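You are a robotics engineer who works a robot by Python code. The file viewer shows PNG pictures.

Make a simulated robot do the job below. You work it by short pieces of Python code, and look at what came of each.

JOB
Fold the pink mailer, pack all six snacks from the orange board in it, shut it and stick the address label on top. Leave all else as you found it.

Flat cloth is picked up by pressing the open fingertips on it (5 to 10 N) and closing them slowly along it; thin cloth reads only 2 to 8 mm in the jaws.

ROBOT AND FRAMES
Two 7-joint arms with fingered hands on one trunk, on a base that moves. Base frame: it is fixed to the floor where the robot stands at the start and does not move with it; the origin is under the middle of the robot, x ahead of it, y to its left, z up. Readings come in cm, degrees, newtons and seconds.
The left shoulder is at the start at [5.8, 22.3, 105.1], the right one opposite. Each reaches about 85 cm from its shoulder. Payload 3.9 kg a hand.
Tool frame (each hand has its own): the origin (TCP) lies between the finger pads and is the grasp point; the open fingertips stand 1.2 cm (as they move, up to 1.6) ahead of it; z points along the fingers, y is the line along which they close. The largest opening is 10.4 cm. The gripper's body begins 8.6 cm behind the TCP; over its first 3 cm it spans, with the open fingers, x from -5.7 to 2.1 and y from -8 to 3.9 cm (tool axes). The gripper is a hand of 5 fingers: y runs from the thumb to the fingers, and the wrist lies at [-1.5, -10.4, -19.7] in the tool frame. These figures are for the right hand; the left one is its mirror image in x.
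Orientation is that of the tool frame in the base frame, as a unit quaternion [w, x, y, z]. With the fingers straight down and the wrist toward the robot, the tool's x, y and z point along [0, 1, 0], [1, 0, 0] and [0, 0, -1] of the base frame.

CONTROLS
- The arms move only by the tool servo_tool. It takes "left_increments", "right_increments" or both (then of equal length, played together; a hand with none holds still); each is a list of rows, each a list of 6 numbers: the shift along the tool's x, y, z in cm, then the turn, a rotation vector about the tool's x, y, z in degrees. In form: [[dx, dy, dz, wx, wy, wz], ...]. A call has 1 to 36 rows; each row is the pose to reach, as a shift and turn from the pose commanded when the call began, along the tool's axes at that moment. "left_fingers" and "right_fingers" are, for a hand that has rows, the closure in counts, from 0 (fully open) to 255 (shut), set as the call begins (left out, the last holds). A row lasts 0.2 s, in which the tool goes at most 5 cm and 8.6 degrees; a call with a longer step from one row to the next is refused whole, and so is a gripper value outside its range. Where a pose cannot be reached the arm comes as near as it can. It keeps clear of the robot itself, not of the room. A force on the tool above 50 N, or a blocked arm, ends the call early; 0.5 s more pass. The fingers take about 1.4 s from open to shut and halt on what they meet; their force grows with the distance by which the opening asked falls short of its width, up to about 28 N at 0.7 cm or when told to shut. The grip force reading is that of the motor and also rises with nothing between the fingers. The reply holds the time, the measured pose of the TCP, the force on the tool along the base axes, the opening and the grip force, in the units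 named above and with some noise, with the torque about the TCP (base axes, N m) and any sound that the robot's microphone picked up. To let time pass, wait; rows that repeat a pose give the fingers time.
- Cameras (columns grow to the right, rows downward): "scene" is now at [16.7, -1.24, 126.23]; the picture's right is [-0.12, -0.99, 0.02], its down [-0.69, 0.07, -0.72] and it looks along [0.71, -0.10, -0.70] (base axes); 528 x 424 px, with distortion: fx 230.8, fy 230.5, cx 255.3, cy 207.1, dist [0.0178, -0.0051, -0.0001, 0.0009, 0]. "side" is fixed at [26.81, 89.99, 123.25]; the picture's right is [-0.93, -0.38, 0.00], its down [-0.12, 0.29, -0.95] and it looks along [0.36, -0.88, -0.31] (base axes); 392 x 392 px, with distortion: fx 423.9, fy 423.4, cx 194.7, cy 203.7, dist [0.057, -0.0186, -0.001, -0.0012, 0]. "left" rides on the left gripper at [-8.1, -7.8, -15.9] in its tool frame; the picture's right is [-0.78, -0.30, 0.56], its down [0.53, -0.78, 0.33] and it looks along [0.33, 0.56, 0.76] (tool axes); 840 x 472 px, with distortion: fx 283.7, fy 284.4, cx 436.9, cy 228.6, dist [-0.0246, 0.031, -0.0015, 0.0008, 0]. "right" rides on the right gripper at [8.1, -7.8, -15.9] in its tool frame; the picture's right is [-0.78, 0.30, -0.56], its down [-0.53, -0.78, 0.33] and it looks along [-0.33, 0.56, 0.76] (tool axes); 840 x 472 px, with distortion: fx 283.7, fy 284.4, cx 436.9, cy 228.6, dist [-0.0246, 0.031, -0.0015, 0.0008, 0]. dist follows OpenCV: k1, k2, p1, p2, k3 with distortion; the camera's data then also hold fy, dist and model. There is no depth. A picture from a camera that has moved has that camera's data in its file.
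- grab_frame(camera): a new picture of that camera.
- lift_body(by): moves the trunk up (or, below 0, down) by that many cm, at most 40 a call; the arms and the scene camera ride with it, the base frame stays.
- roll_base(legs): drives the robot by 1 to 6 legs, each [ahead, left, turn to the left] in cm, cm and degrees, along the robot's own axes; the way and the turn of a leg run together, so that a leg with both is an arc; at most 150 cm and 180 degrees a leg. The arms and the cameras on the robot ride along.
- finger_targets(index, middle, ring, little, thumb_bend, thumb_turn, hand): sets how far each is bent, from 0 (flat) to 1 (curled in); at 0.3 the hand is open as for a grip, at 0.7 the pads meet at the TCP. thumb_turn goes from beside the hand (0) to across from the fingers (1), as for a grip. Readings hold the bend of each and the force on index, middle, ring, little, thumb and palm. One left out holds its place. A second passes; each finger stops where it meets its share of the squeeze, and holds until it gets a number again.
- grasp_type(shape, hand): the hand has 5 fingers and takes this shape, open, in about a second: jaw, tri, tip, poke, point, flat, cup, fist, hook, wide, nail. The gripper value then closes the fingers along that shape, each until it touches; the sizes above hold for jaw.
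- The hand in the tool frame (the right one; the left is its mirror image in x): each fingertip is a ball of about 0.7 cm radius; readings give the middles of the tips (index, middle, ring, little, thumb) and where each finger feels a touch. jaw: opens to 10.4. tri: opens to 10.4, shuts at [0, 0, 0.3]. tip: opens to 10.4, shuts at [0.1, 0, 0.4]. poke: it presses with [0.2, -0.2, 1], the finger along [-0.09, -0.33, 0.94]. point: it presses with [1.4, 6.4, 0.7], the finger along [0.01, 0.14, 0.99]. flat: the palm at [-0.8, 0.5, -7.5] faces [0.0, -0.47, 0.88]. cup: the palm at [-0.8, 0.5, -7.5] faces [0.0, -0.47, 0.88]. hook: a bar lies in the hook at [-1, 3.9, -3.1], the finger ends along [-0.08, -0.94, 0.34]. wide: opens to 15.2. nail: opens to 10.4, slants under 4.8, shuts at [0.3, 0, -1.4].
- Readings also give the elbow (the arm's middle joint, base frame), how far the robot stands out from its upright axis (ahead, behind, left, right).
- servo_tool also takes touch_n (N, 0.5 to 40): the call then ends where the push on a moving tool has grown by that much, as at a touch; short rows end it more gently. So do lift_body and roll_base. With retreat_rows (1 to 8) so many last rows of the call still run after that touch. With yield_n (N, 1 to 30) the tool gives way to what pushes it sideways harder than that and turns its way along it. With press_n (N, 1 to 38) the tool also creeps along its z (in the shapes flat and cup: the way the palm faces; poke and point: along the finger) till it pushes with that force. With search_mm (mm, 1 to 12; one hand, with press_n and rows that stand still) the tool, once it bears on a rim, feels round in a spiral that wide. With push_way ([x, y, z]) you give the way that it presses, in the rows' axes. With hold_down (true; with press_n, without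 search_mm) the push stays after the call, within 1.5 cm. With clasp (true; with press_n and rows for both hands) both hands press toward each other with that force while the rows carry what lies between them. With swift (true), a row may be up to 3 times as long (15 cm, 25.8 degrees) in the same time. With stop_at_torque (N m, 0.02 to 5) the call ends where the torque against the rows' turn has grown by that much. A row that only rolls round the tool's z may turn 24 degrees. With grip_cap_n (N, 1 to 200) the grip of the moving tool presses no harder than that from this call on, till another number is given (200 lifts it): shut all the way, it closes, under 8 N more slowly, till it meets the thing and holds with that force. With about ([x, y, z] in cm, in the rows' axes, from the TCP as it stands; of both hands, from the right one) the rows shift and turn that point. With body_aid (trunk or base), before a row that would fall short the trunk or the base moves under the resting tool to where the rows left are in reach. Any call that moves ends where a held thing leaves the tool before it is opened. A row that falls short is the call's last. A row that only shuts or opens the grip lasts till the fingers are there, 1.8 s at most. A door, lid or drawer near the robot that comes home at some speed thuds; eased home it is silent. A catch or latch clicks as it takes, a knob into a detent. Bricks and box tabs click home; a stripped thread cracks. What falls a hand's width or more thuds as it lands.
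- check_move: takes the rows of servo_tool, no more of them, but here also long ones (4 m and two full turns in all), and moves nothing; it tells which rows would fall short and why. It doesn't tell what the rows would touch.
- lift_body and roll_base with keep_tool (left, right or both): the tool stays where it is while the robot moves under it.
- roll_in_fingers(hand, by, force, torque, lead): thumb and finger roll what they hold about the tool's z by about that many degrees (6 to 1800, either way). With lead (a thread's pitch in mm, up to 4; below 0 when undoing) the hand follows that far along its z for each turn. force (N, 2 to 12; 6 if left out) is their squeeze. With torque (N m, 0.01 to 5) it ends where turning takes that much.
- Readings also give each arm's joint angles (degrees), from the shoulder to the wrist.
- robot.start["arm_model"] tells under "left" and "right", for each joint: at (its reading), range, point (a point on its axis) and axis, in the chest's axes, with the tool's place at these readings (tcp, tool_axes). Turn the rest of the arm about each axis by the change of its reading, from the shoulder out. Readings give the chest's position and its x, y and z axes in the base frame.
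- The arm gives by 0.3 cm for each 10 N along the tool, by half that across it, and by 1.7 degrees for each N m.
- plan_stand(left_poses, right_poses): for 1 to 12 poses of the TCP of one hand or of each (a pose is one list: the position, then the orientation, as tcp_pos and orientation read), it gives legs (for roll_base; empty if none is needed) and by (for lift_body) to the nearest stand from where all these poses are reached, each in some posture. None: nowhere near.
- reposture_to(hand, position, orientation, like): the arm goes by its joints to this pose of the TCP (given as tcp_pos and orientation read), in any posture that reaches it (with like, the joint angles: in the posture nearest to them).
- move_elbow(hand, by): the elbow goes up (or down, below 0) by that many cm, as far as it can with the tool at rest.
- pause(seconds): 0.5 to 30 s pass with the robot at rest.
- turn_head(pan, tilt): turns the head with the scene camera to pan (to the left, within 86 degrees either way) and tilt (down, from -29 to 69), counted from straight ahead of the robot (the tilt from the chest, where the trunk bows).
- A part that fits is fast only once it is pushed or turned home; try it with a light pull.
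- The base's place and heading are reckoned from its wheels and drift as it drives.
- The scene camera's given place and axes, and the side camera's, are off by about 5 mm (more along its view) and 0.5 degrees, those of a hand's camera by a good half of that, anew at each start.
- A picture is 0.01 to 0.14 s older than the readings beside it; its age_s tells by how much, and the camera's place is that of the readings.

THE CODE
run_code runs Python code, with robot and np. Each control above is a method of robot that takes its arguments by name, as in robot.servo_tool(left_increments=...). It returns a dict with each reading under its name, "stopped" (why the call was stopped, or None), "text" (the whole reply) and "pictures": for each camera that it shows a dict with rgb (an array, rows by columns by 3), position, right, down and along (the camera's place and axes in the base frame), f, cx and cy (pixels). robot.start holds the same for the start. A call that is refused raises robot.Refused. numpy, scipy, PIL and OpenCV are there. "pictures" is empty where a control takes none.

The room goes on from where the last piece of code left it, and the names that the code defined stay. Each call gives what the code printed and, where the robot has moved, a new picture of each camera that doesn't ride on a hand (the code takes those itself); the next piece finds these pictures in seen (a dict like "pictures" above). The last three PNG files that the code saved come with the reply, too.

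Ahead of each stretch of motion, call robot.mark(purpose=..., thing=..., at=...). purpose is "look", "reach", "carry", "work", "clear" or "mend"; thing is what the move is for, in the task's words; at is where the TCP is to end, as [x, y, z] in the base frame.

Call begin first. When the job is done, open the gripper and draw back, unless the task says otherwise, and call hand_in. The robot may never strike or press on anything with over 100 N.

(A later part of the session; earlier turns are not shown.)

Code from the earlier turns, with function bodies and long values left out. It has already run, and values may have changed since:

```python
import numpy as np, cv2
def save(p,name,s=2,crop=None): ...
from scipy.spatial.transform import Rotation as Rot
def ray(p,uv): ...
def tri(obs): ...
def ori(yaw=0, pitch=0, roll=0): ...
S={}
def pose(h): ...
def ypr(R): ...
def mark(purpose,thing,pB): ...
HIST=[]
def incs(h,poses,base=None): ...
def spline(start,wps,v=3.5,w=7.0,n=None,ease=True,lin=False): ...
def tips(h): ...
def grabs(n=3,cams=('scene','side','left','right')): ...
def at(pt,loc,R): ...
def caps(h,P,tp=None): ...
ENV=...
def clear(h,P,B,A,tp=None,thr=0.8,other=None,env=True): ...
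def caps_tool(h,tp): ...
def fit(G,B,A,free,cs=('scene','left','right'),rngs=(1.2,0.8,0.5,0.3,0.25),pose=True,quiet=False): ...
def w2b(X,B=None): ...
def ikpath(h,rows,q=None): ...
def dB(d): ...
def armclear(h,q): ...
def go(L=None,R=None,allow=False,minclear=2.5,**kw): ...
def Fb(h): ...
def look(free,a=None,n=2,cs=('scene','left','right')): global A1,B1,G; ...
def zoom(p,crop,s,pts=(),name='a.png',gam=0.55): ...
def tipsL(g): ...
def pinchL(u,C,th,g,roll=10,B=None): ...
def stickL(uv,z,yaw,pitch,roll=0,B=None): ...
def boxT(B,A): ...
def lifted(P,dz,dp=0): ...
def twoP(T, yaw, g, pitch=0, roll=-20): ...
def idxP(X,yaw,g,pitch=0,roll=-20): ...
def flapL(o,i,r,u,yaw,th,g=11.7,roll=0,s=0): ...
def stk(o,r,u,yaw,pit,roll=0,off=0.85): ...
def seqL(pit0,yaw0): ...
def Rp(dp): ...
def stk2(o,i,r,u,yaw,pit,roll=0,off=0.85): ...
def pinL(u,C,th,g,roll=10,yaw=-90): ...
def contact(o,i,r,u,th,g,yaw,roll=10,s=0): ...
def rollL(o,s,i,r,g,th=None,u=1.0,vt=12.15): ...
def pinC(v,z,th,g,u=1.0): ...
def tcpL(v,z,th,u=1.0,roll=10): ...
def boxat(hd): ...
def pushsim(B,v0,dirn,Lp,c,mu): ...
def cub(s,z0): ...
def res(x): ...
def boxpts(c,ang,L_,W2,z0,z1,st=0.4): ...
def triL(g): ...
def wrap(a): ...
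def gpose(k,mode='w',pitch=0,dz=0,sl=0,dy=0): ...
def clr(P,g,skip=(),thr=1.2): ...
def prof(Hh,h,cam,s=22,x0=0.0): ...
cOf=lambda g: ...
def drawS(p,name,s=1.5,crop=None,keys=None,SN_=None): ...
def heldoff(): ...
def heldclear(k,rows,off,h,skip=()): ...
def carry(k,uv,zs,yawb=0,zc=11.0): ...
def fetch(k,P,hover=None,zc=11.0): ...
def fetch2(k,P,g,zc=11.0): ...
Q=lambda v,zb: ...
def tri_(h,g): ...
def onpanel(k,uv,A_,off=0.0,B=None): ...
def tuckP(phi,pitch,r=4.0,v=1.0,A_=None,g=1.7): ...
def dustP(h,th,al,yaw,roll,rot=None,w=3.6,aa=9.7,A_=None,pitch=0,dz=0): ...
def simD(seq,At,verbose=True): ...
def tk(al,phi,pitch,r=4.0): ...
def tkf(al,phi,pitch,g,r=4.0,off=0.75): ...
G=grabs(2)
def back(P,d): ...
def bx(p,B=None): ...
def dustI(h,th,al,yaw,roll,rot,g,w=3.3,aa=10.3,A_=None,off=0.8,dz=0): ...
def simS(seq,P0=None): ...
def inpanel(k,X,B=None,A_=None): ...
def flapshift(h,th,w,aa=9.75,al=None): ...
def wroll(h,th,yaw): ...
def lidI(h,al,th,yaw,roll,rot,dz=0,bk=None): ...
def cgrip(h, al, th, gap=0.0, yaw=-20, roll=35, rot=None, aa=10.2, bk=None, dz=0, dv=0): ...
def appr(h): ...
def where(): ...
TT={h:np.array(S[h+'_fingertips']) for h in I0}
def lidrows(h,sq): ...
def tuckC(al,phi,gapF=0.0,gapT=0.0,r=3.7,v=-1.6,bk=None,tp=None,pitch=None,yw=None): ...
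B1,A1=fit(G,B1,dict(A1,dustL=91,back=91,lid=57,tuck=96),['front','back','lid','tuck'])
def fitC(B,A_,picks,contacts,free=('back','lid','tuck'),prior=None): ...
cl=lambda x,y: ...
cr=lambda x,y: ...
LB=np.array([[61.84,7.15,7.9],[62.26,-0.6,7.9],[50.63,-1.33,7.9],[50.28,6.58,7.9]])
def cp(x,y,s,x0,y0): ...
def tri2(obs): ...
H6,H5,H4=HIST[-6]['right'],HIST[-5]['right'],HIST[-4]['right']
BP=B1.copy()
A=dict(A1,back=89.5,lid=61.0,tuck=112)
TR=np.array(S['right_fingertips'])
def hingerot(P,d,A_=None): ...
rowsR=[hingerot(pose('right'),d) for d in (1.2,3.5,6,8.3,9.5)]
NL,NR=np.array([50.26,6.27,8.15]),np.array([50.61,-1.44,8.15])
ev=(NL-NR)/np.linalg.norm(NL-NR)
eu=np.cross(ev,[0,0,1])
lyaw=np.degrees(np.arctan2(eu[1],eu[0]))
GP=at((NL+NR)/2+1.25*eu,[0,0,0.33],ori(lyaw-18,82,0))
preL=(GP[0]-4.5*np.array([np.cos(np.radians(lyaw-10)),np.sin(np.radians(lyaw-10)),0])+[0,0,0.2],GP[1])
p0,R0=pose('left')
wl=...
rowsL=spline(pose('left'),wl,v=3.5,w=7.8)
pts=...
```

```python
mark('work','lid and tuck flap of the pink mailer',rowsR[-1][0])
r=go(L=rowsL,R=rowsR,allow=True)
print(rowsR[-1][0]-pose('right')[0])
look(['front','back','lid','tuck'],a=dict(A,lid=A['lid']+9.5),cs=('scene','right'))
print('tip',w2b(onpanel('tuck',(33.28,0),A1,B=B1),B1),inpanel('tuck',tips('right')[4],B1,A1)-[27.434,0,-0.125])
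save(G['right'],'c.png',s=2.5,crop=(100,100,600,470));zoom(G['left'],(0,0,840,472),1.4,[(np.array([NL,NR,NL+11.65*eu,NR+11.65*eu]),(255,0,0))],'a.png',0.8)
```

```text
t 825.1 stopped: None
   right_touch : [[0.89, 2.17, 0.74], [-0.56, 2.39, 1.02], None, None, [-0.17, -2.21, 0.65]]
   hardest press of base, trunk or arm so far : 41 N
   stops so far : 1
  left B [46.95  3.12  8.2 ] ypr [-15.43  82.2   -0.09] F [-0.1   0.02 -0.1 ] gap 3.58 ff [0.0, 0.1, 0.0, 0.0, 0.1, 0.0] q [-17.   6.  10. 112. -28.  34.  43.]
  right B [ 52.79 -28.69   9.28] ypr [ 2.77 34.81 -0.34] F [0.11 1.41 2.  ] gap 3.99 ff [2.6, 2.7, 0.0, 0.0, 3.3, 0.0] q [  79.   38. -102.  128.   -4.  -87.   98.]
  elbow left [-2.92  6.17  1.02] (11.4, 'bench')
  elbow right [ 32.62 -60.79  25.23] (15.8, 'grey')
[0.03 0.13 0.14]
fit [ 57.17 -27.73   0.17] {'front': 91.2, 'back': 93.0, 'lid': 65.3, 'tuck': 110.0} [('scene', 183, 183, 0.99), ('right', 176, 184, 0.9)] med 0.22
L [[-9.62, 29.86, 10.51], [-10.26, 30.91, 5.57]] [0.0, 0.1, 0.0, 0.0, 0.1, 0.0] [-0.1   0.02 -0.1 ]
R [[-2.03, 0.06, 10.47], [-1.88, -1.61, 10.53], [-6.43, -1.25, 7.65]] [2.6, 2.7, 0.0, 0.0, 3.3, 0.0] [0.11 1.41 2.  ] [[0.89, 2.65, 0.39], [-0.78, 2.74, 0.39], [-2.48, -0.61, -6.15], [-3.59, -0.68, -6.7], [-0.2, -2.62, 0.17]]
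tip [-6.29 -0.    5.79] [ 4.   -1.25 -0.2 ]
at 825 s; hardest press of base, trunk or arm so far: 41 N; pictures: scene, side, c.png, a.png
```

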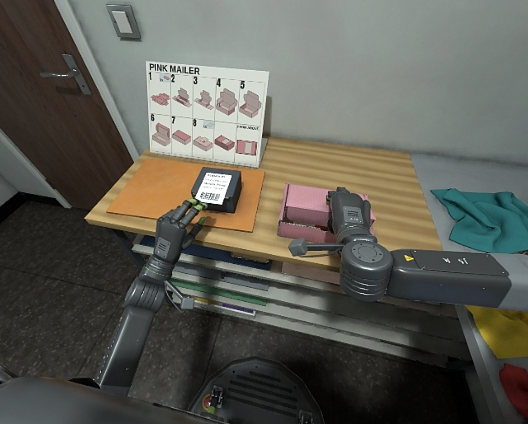

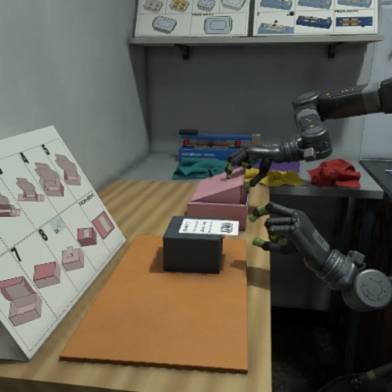

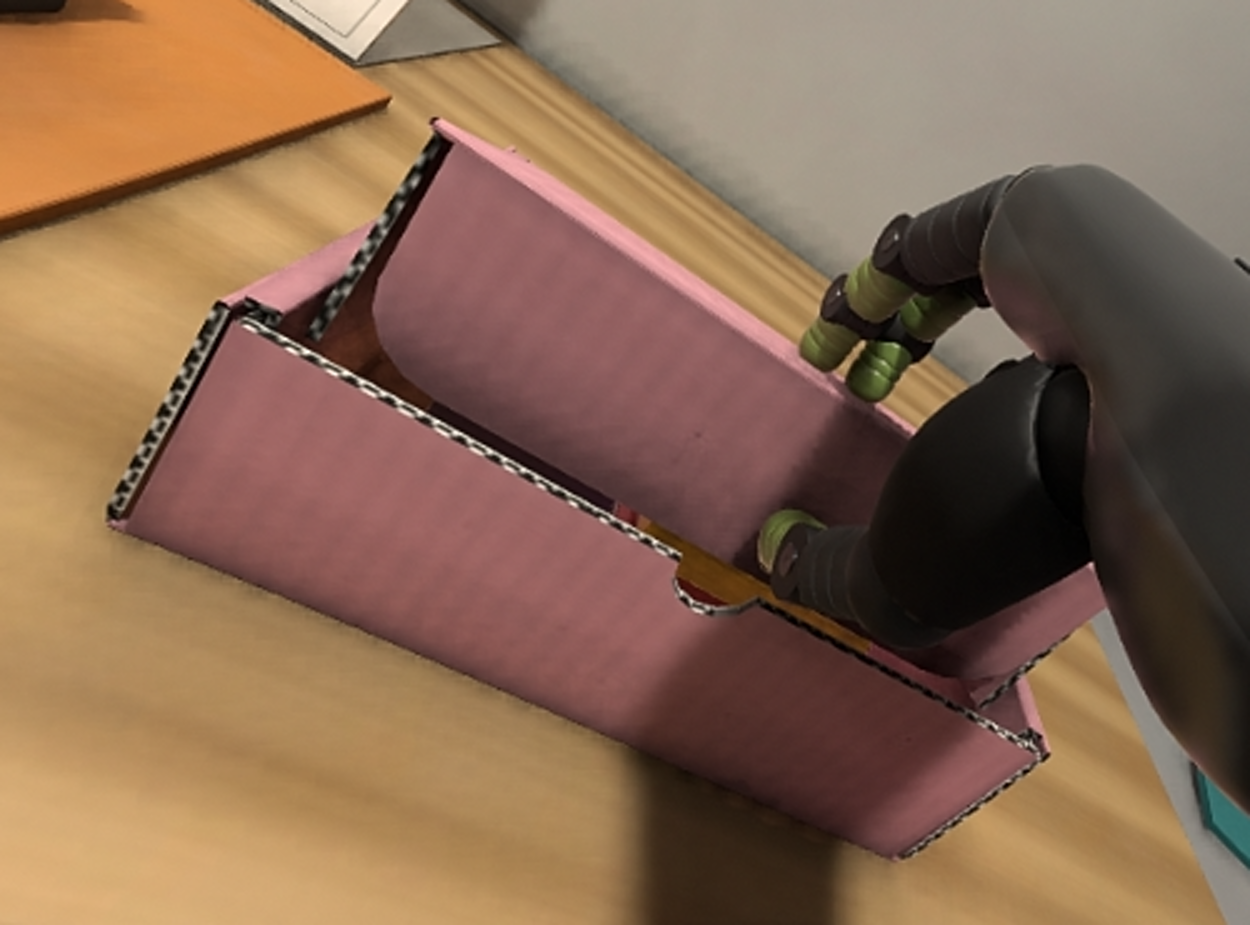

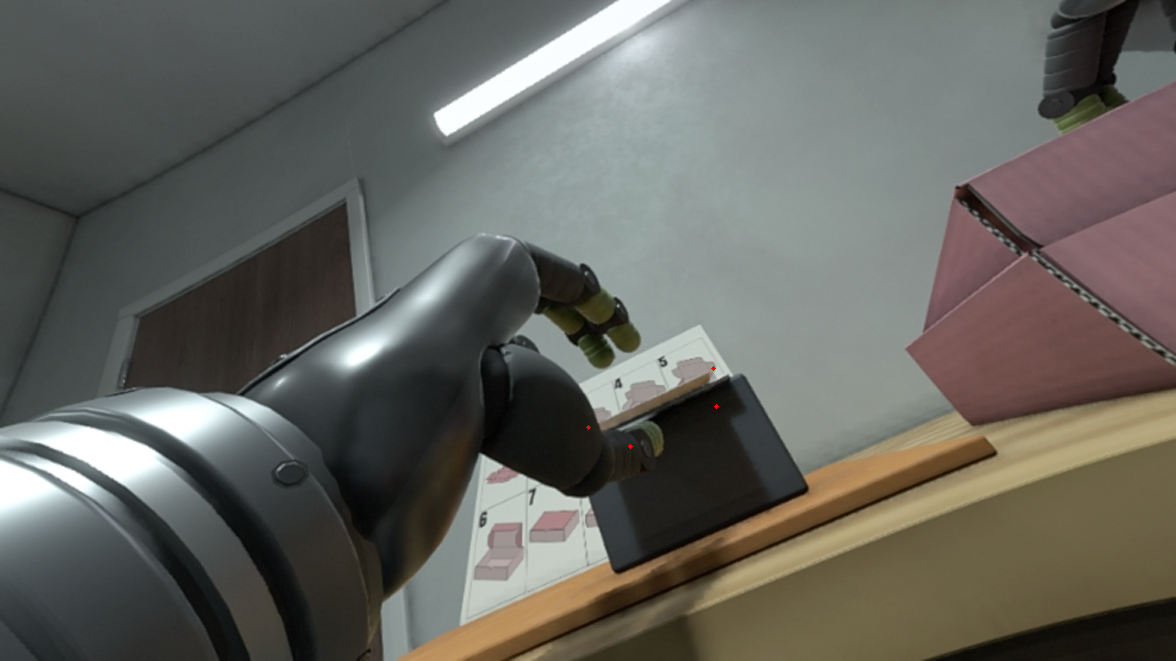

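```python
BP=B1.copy();A=dict(A1,back=89.5,lid=70.3,tuck=111);TR=np.array(S['right_fingertips']);Fm=(TR[0]+TR[1])/2
P0=pose('right');F0=(P0[0]+P0[1]@Fm,P0[1]);yw=ypr(P0[1])[0]
sq=[(0.8,31),(2.2,24),(4,17),(6.3,10),(9,4),(12,0),(15,-3),(17.5,-5),(19.5,-6),(21,-6),(22.3,-6),(23.5,-6)]
rowsR=[]
for d,p_ in sq:
    P=at(hingerot(F0,d)[0],Fm,ori(yw,p_,0));rowsR.append(P);a=dict(A,lid=A['lid']+d,tuck=max(88,105-d))
    print(d,w2b(P[0]+P[1]@Fm).round(2),w2b(P[0]+P[1]@TR[4]).round(2),clear('right',P,BP,a,tp=TR,thr=0.7))
mark('work','lid of the pink mailer',rowsR[-3][0])
r=go(R=rowsR,touch_n=9,allow=True)
print(r['text'][:900])
look(['front','back','lid'],a=dict(A,lid=91,tuck=88),cs=('scene','right','left'))
save(G['right'],'c.png',s=2.2,crop=(100,100,650,470));save(G['left'],'a.png',s=3,crop=(560,0,840,340))
```

```text
0.8 [-2.01 -0.77 10.37] [-6.66 -1.24  7.82] {'tuck:thumb2': -0.47, 'lid:index2': -0.45, 'lid:middle2': -0.4, 'front:thumb2': 0.41}
2.2 [-2.1  -0.77 10.14] [-7.03 -1.25  8.18] {'lid:index2': -0.45, 'lid:middle2': -0.4, 'tuck:thumb2': -0.2, 'front:thumb2': 0.68}
4 [-2.21 -0.77  9.85] [-7.34 -1.26  8.5 ] {'lid:index2': -0.44, 'lid:middle2': -0.41, 'tuck:thumb2': 0.07}
6.3 [-2.33 -0.77  9.47] [-7.59 -1.27  8.76] {'lid:index2': -0.43, 'lid:middle2': -0.42, 'tuck:thumb2': 0.23}
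9 [-2.46 -0.77  9.01] [-7.76 -1.27  8.86] {'lid:middle2': -0.43, 'lid:index2': -0.42, 'tuck:thumb2': 0.32, 'lid:thumb2': 0.58}
12 [-2.58 -0.77  8.5 ] [-7.88 -1.27  8.72] {'lid:middle2': -0.44, 'lid:index2': -0.42, 'tuck:thumb2': 0.37, 'lid:thumb2': 0.5}
15 [-2.67 -0.77  7.98] [-7.95 -1.27  8.48] {'lid:middle2': -0.44, 'lid:index2': -0.41, 'tuck:thumb2': 0.51, 'lid:thumb2': 0.58}
17.5 [-2.72 -0.77  7.55] [-7.98 -1.27  8.23] {'lid:middle2': -0.45, 'lid:index2': -0.4, 'tuck:thumb2': 0.69}
19.5 [-2.75 -0.77  7.2 ] [-8.   -1.27  7.98] {'lid:middle2': -0.45, 'lid:index2': -0.4, 'front:thumb2': 0.69}
21 [-2.76 -0.77  6.94] [-8.01 -1.27  7.71] {'lid:middle2': -0.45, 'lid:index2': -0.4, 'front:thumb2': 0.48}
22.3 [-2.77 -0.77  6.71] [-8.02 -1.27  7.49] {'lid:middle2': -0.46, 'lid:index2': -0.4, 'front:thumb2': 0.31}
23.5 [-2.77 -0.77  6.5 ] [-8.02 -1.27  7.28] {'lid:middle2': -0.46, 'lid:index2': -0.4, 'front:thumb2': 0.17}
t 827.4 stopped: stopped in row 9 (right hand): the held thing left the tool; the commanded pose is now the measured one
   hardest press of base, trunk or arm so far : 41 N
   stops so far : 1
  left B [46.98  3.1   8.19] ypr [-15.48  82.03  -0.15] F [-1.3  -0.33  0.3 ] gap 3.58 ff [0.0, 0.1, 0.0, 0.1, 0.0, 0.0] q [-17.   6.  10. 112. -28.  33.  43.]
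  right B [ 51.88 -28.52   8.49] ypr [ 2.49 -4.13  0.3 ] F [-0.21  0.46  0.4 ] gap 3.82 ff [0.0, 0.1, 0.0, 0.0, 0.1, 0.0] q [ 88.  36. -90. 113.  54. -80.  78.]
  elbow right [ 34.43 -59.8   29.82] (20.4, 'grey')
time: 827.4
left_tcp_pos: [45.21, 13.16, 92.39]
left_orientation: [0.477, 0.547, 0.52, 0.451]
left_force: [-1.2, -0.6, 0.3]
left_moment: [0.0, -0.01, 0.02]
left_finger_gap: 3.58
left_grip_force: 0.1
left_shape: tri
left_bend: [0.56, 0.56, 0.95, 0.96, 0.56, 1.0]
left_finger forces: [0.0, 0.1, 0.0, 0.1, 0.0, 0.0]
left_fingertips: [[-0.86, 2.39, 0.45], [0.82, 2.52, 0.42], [2.56, -0.63, -5.45], [3.58, -0.84, -6.27], [-0.01, -2.62, 0.22]]
left_joint angles: [-17.4, 6.1, 9.5, 112.4, -27.8, 33.3, 43.3]
left_elbow: [-4.11, 5.48, 85.15]
right_tcp_pos: [56.81, -16.66, 92.69]
right_orientation: [-0.024, 0.609, 0.793, -0.027]
right_force: [-0.3, 0.4, 0.4]
right_moment: [0.0, 0.04, -0.04]
right_finger_gap: 3.82
right_grip_force: 0.1
right_shape: tri
right_bend: [0.55, 0.56, 0.95, 0.96, 0.55, 1.0]
right_finger forces: [0.0, 0.1, 0.0, 0.0, 0.1, 0.0]
right_fingertips: [[0.89, 2.65, 0.39], [-0.79, 2.53, 
fit [ 57.2  -27.59   1.01] {'front': 91.3, 'back': 94.0, 'lid': 85.0} [('scene', 252, 254, 0.94), ('right', 171, 176, 0.94), ('left', 114, 146, 0.63)] med 0.3
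L [[-9.17, 29.83, 10.5], [-9.82, 30.9, 5.56]] [0.0, 0.1, 0.0, 0.1, 0.0, 0.0] [-1.3  -0.32  0.3 ]
R [[-2.74, 0.13, 7.91], [-2.81, -1.55, 7.93], [-7.91, -0.89, 8.37]] [0.0, 0.1, 0.0, 0.0, 0.1, 0.0] [-0.21  0.46  0.4 ] [[0.89, 2.65, 0.39], [-0.79, 2.53, 0.37], [-2.47, -0.7, -5.51], [-3.66, -0.81, -6.16], [0.01, -2.56, 0.31]]
at 827 s; hardest press of base, trunk or arm so far: 41 N; pictures: scene, side, c.png, a.png
```

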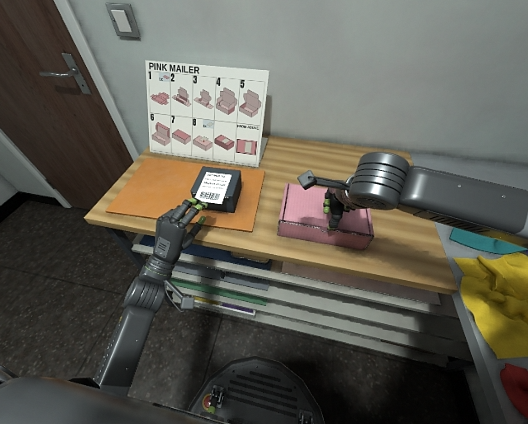

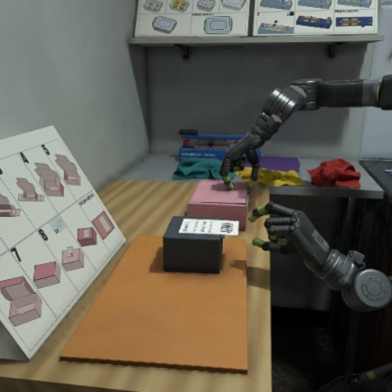

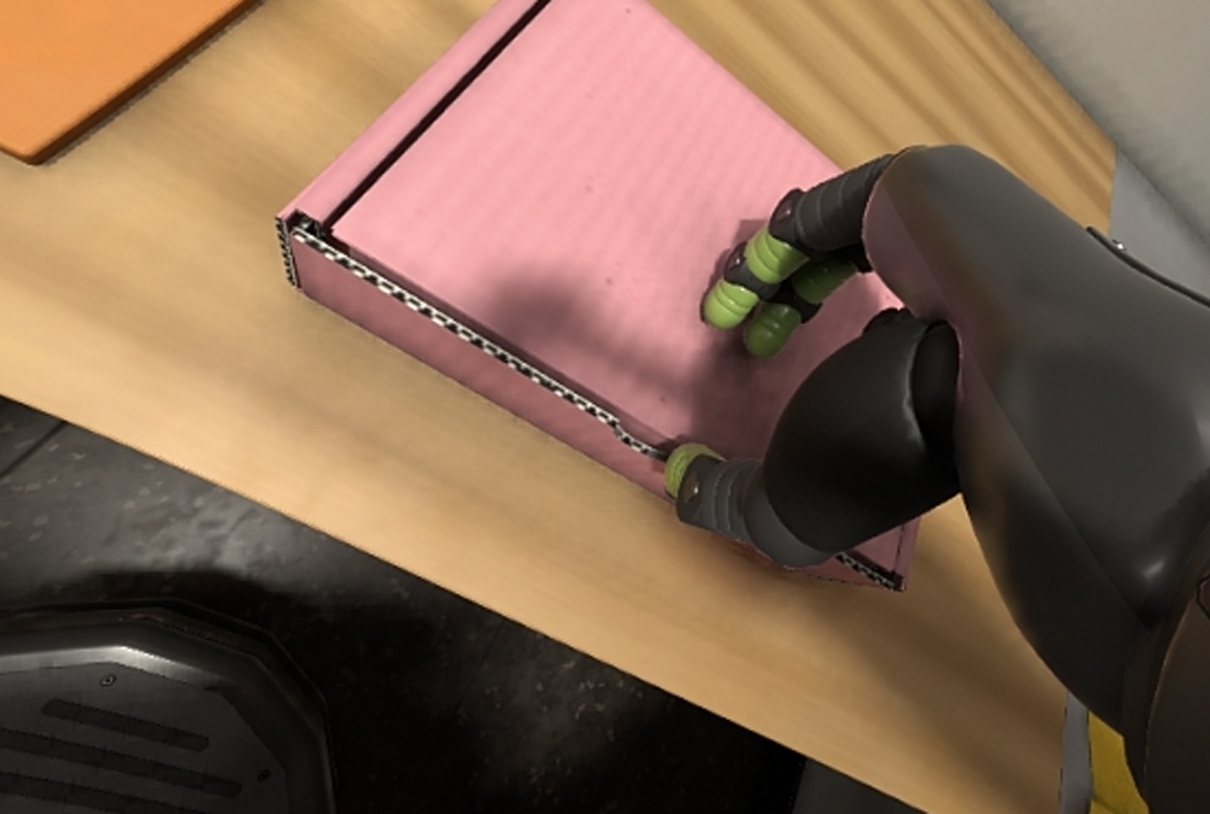

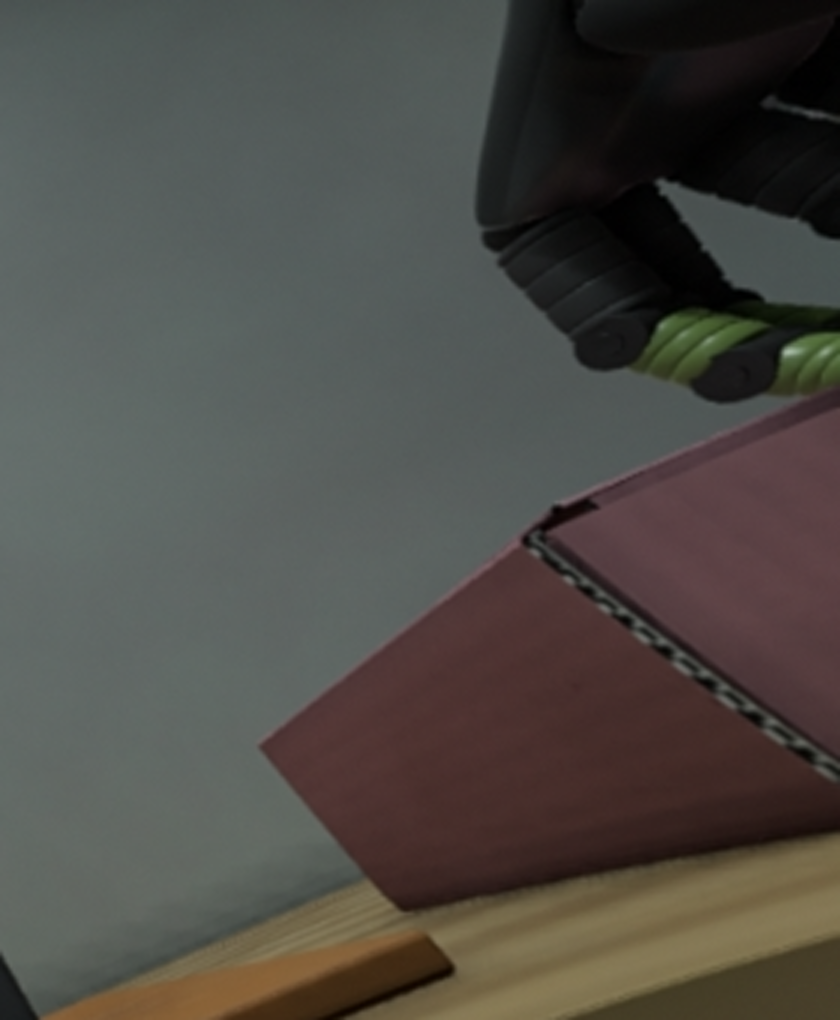

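```python
print([ (k_,r[k_]) for k_ in r if 'heard' in k_ or 'stopped' in k_]);print(r['text'][-700:])
zoom(G['right'],(200,160,300,250),9,(),'c.png',0.9);zoom(G['left'],(710,140,800,210),10,(),'a.png',0.6);zoom(G['scene'],(265,170,385,260),8,(),'b.png',0.9)
```

```text
[('stopped', 'stopped in row 9 (right hand): the held thing left the tool; the commanded pose is now the measured one'), ('stopped in row 9 (right hand)', 'the held thing left the tool; the commanded pose is now the measured one')]
.79, 2.53, 0.37], [-2.47, -0.7, -5.51], [-3.66, -0.81, -6.16], [0.01, -2.56, 0.31]]
right_joint angles: [87.9, 35.9, -90.1, 112.8, 53.5, -80.5, 77.7]
right_elbow: [46.51, -50.97, 114.02]
right joints allow a turn about the tool's z of: [120.0, -210.0]
trunk travel left (down, up): [-27.9, 11.3]
robot x, y, heading: [8.81, -18.7, 12.5]
stands out: [54.1, 38.0, 35.6, 46.0]
chest position: [6.81, -18.89, 116.45]
chest axes: [[0.9745, 0.2193, -0.0473], [-0.2195, 0.9756, 0.0], [0.0461, 0.0103, 0.9989]]
head pan, tilt: [12.0, 46.0]
hardest press of base, trunk or arm so far: 41 N
stops so far: 1
stopped in row 9 (right hand): the held thing left the tool; the commanded pose is now the measured one
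at 827 s; hardest press of base, trunk or arm so far: 41 N; pictures: c.png, a.png, b.png
```

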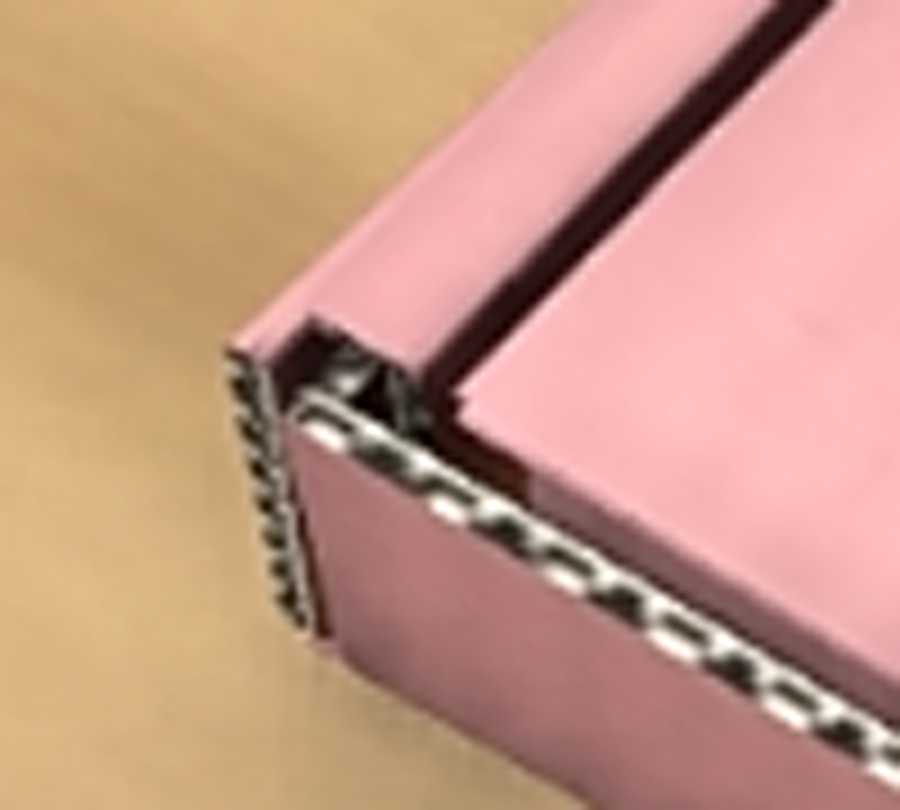

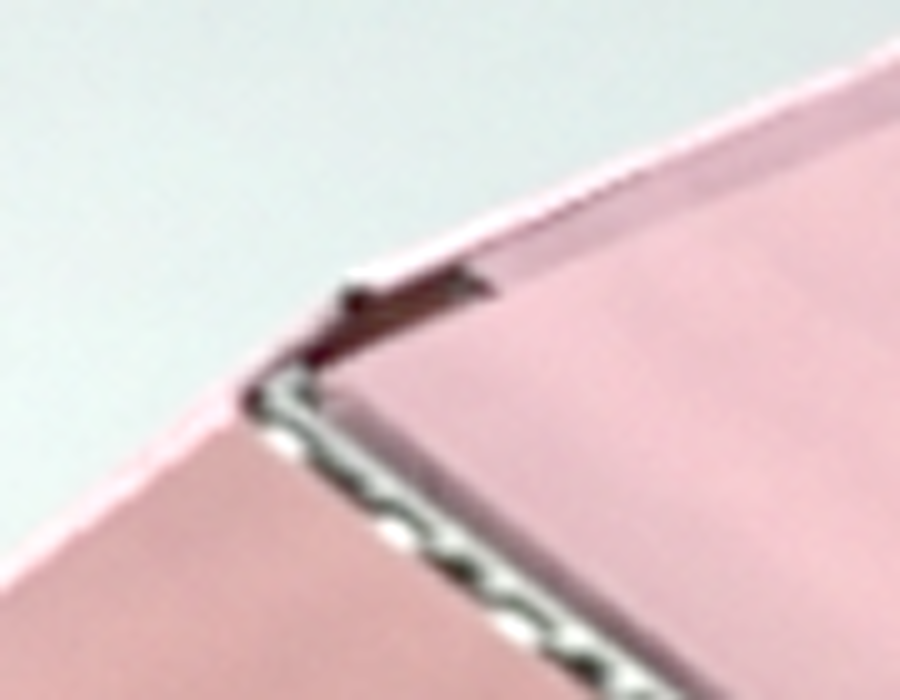

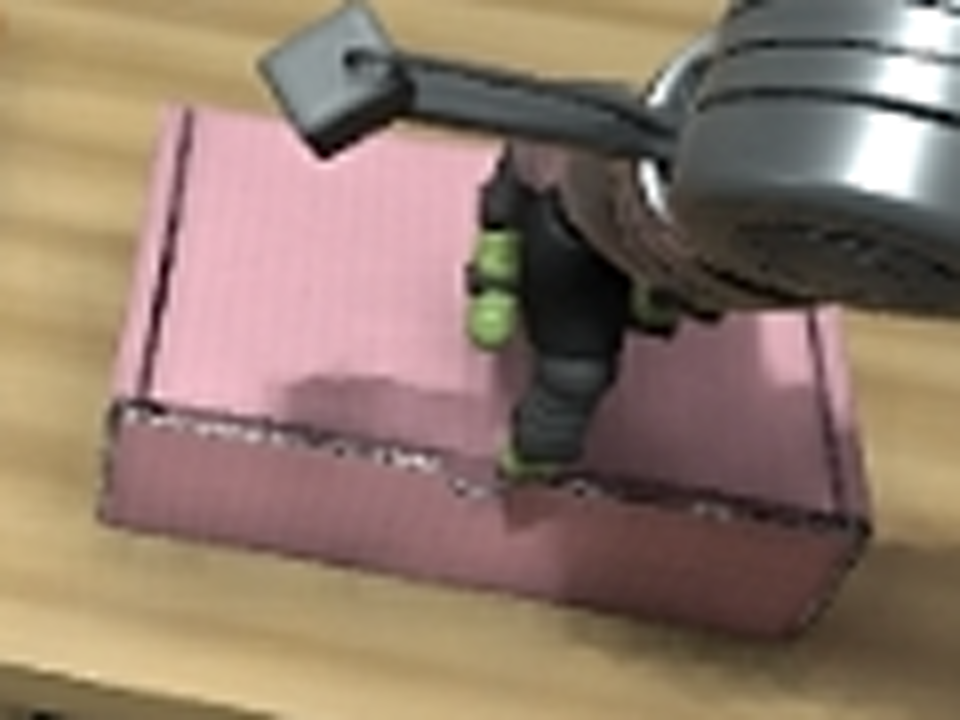

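```python
for nm,a_,b_ in (('lid corner',(462,400),(352,286)),('wall corner',(228,343),(245,390))):
    X,e=tri([(G['right'],cp(*a_,9,200,160)),(G['left'],cp(*b_,10,710,140))]);print(nm,w2b(X,B1),e)
BP=B1.copy();A=dict(A1,back=90,lid=89,tuck=88)
p0,R0=pose('right');rowsR=[(p0+[0,0,-d],R0) for d in (0.3,0.55,0.8,1.0,1.2)]
mark('work','lid of the pink mailer',rowsR[2][0])
r=go(R=rowsR,touch_n=7,allow=True);print(w2b(tips('right'))[[0,1,4]],r.get('heard'))
G=grabs(2);zoom(G['right'],(180,160,280,250),9,(),'c.png',0.9);zoom(G['left'],(710,140,800,210),10,(),'a.png',0.6)
```

```text
lid corner [-7.06 10.17  6.91] [1.9, 2.5]
wall corner [-7.4  11.38  6.53] [2.3, 2.9]
t 828.7 stopped: None
   right_touch : [[0.78, 2.54, 1.18], None, None, None, None]
   hardest press of base, trunk or arm so far : 41 N
   stops so far : 1
  left B [46.95  3.11  8.2 ] ypr [-15.43  82.2   -0.09] F [ 0.85 -0.8  -0.6 ] gap 3.58 ff [0.0, 0.1, 0.0, 0.1, 0.0, 0.0] q [-17.   6.  10. 112. -28.  33.  43.]
  right B [ 51.93 -28.59   7.58] ypr [ 2.58 -3.97  0.28] F [-0.59  1.05  3.8 ] gap 3.82 ff [3.9, 0.1, 0.0, 0.0, 0.1, 0.1] q [ 87.  36. -91. 113.  52. -80.  78.]
  elbow right [ 34.34 -59.49  29.13] (19.8, 'grey')
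[[-2.96  0.17  7.05]
 [-2.77 -1.62  7.03]
 [-7.86 -0.96  7.45]] None
at 829 s; hardest press of base, trunk or arm so far: 41 N; pictures: scene, side, c.png, a.png
```

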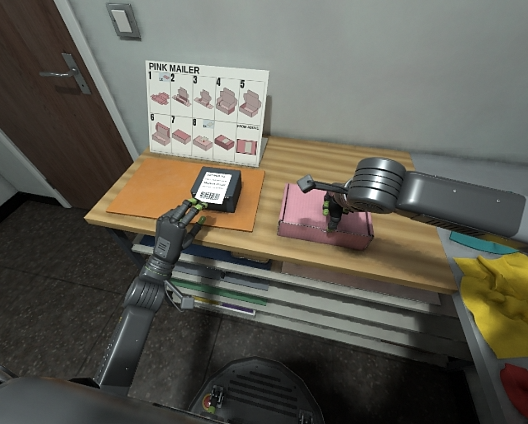

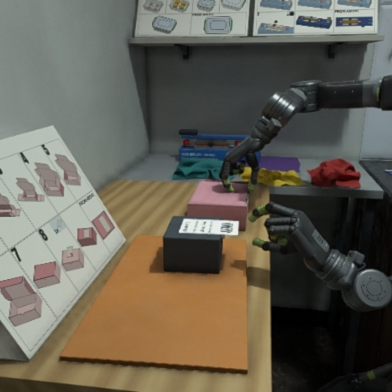

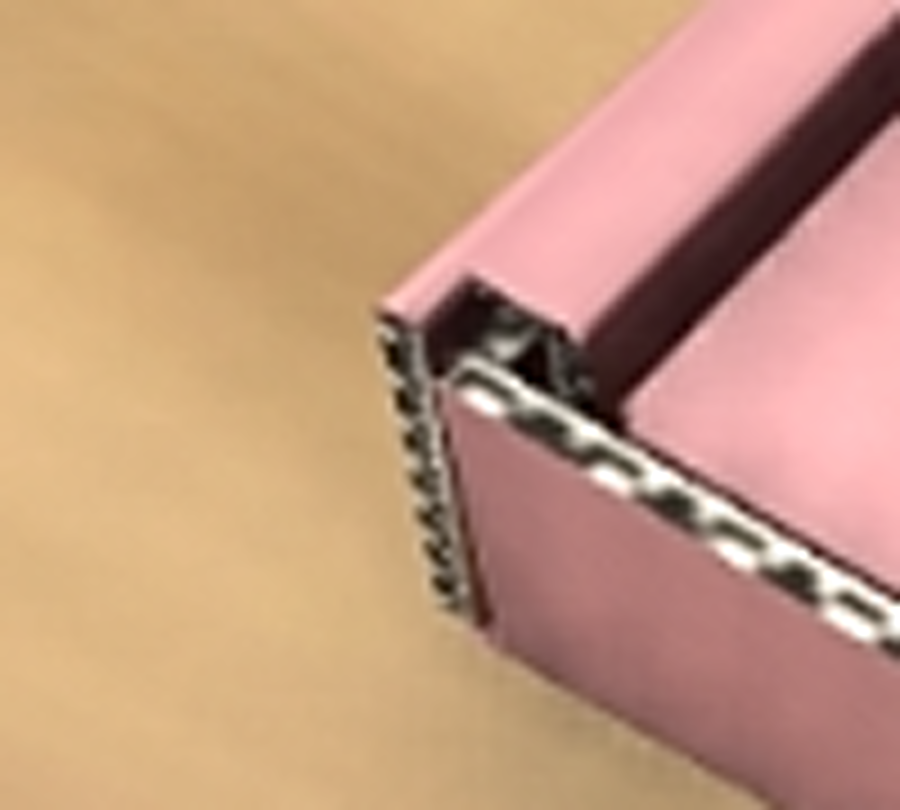

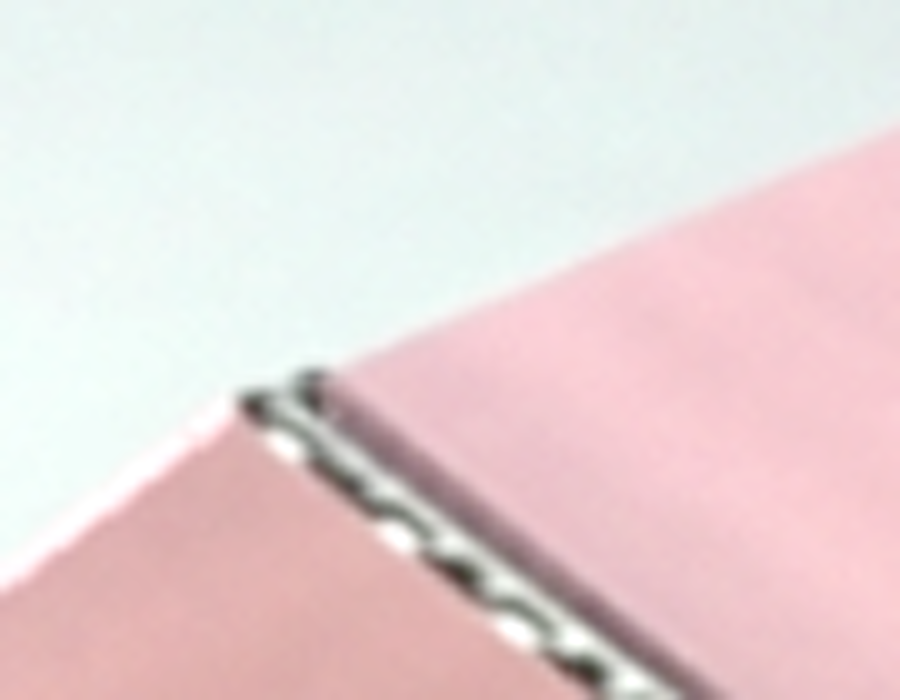

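```python
for i in range(-16,0):
    print(i,HIST[i]['S']['time'],HIST[i]['left']['position'].round(1))
cand=[i for i in range(-16,0) if abs(HIST[i]['S']['time']-802.8)<0.3 or abs(HIST[i]['S']['time']-800.9)<0.3];print(cand)
zoom(HIST[cand[0]]['left'],(290,90,480,210),6,(),'a.png',0.9);zoom(HIST[cand[-1]]['left'],(290,85,480,205),6,(),'b.png',0.9)
```

```text
-16 779.1 [ 43.1 -33.9  12.1]
-15 794.8 [58.2 -7.8 37.7]
-14 798.6 [ 58.3 -10.2  33.8]
-13 800.9 [ 55.  -17.5  33.8]
-12 802.8 [ 53.2 -19.6  33.9]
-11 805.0 [ 51.6 -16.   34.2]
-10 808.3 [ 46.1 -18.9  31.4]
-9 811.4 [ 59.2 -12.6  34.5]
-8 813.8 [ 48.1 -12.   29.5]
-7 815.5 [ 42.  -11.4  22.2]
-6 818.5 [ 42.1 -11.3  22.2]
-5 820.4 [ 42.  -11.4  22.1]
-4 821.8 [ 41.9 -11.4  22.1]
-3 825.1 [28.7  0.   2.6]
-2 827.4 [28.7  0.   2.6]
-1 828.7 [28.7  0.   2.6]
[-13, -12]
at 829 s; hardest press of base, trunk or arm so far: 41 N; pictures: a.png, b.png
```

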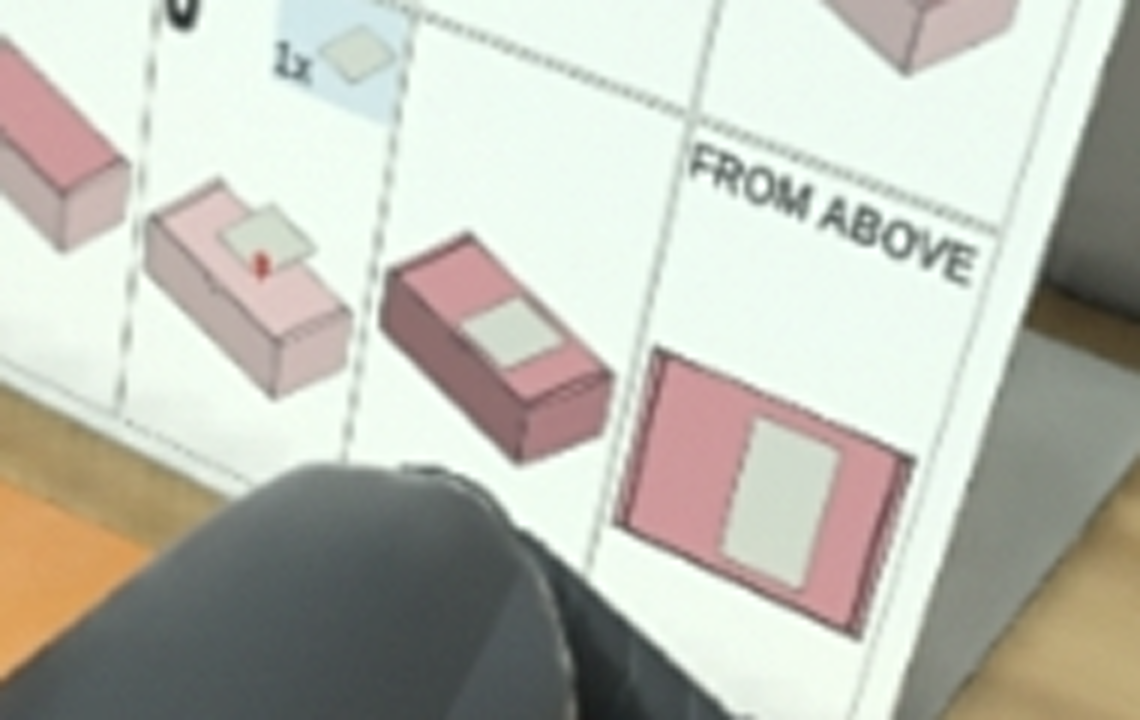

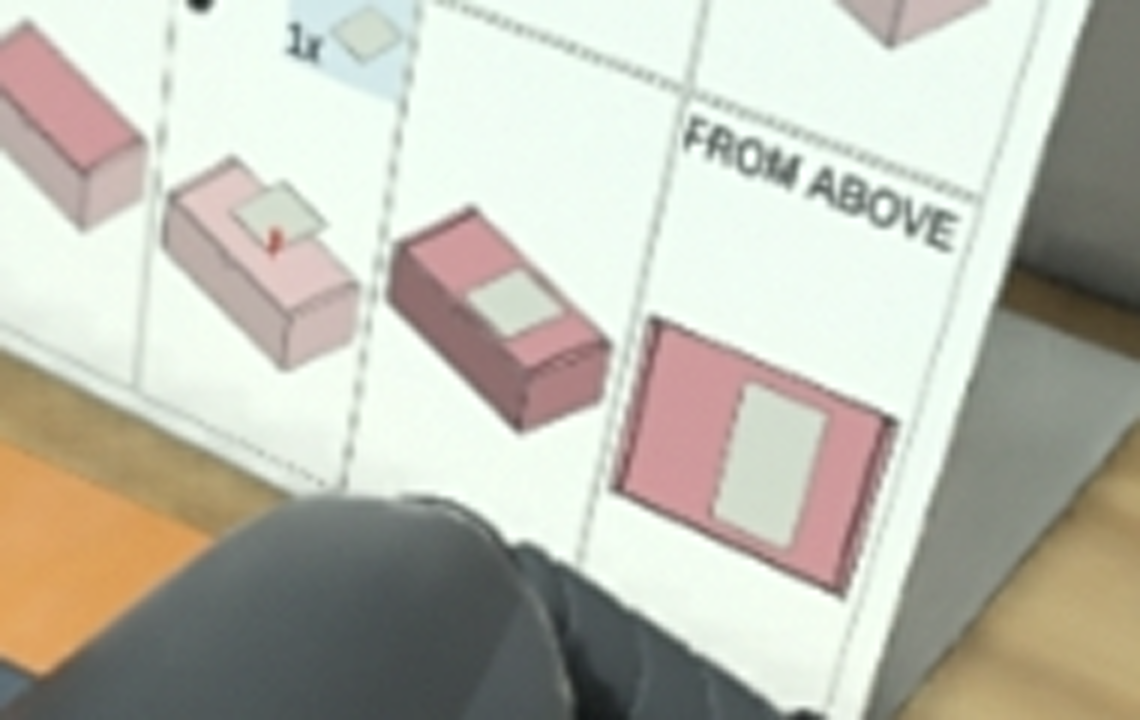

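```python
H_=cv2.getPerspectiveTransform(np.float32([(655,348),(915,460),(858,638),(613,523)]),np.float32([(7.4,11.5),(7.4,-11.5),(-7.4,-11.5),(-7.4,11.5)]))
print(cv2.perspectiveTransform(np.float32([[(758,415),(840,450),(803,590),(722,553)]]),H_)[0])
p0,R0=pose('right');hov=(bx([3.8,-8.5,11.0]),ori(28,6,8))
rowsR=spline(pose('right'),[(p0+[0.2,-0.3,2.2],R0),hov],n=6)
rowsL=spline(pose('left'),[GP],n=4)
for P in rowsR: print(w2b(P[0]).round(1),clear('right',P,BP,A,tp=TR,thr=1.0))
mark('reach','address label',GP[0])
r=go(L=rowsL,R=rowsR,rf=240,allow=True)
print(GP[0]-pose('left')[0],tips('left')[[0,1,4]])
G=grabs(2);B1,A1=fit(G,BP,dict(A,lid=90),['front','back','lid'])
zoom(G['left'],(380,170,620,400),4,[(np.array([NL,NR]),(255,0,0))],'a.png',0.7);zoom(G['scene'],(170,150,390,260),5,(),'b.png',0.9);save(G['right'],'c.png',s=1.5)
```

```text
[[ 5.77  1.62]
 [ 5.82 -5.61]
 [-5.7  -5.99]
 [-5.75  1.48]]
[-5.2 -1.1  9.3] {}
[-4.4 -2.  10.3] {}
[-2.7 -3.4 10.7] {}
[-0.3 -5.4 10.9] {}
[ 2.4 -7.5 11. ] {}
[ 3.8 -8.5 11. ] {}
t 831.0 stopped: None
   hardest press of base, trunk or arm so far : 41 N
   stops so far : 1
  left B [51.42  2.52  8.14] ypr [-15.55  82.08  -0.1 ] F [ 0.62 -0.44 -0.6 ] gap 3.58 ff [0.0, 0.0, 0.0, 0.0, 0.0, 0.1] q [-10.   7.   7. 107. -28.  31.  43.]
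  right B [ 61.22 -35.89  10.71] ypr [27.85  5.73  7.84] F [-0.15 -0.68  0.4 ] gap 0.63 ff [0.0, 0.0, 0.1, 0.1, 0.0, 0.1] q [ 85.  49. -85.  95.  76. -47.  24.]
  elbow left [ 1.07  6.58 -0.51] (7.1, 'bench')
  elbow right [ 29.53 -65.47  29.2 ] (16.1, 'shelf')
[-0.05  0.04  0.06] [[51.94  1.49 10.45]
 [52.38  3.11 10.58]
 [51.28  2.55  5.51]]
fit [ 57.3  -27.76   0.61] {'front': 90.6, 'back': 94.2, 'lid': 87.0} [('scene', 313, 315, 0.96), ('left', 88, 106, 0.58), ('right', 287, 287, 0.98)] med 0.23
at 831 s; hardest press of base, trunk or arm so far: 41 N; pictures: scene, side, a.png, b.png, c.png
```

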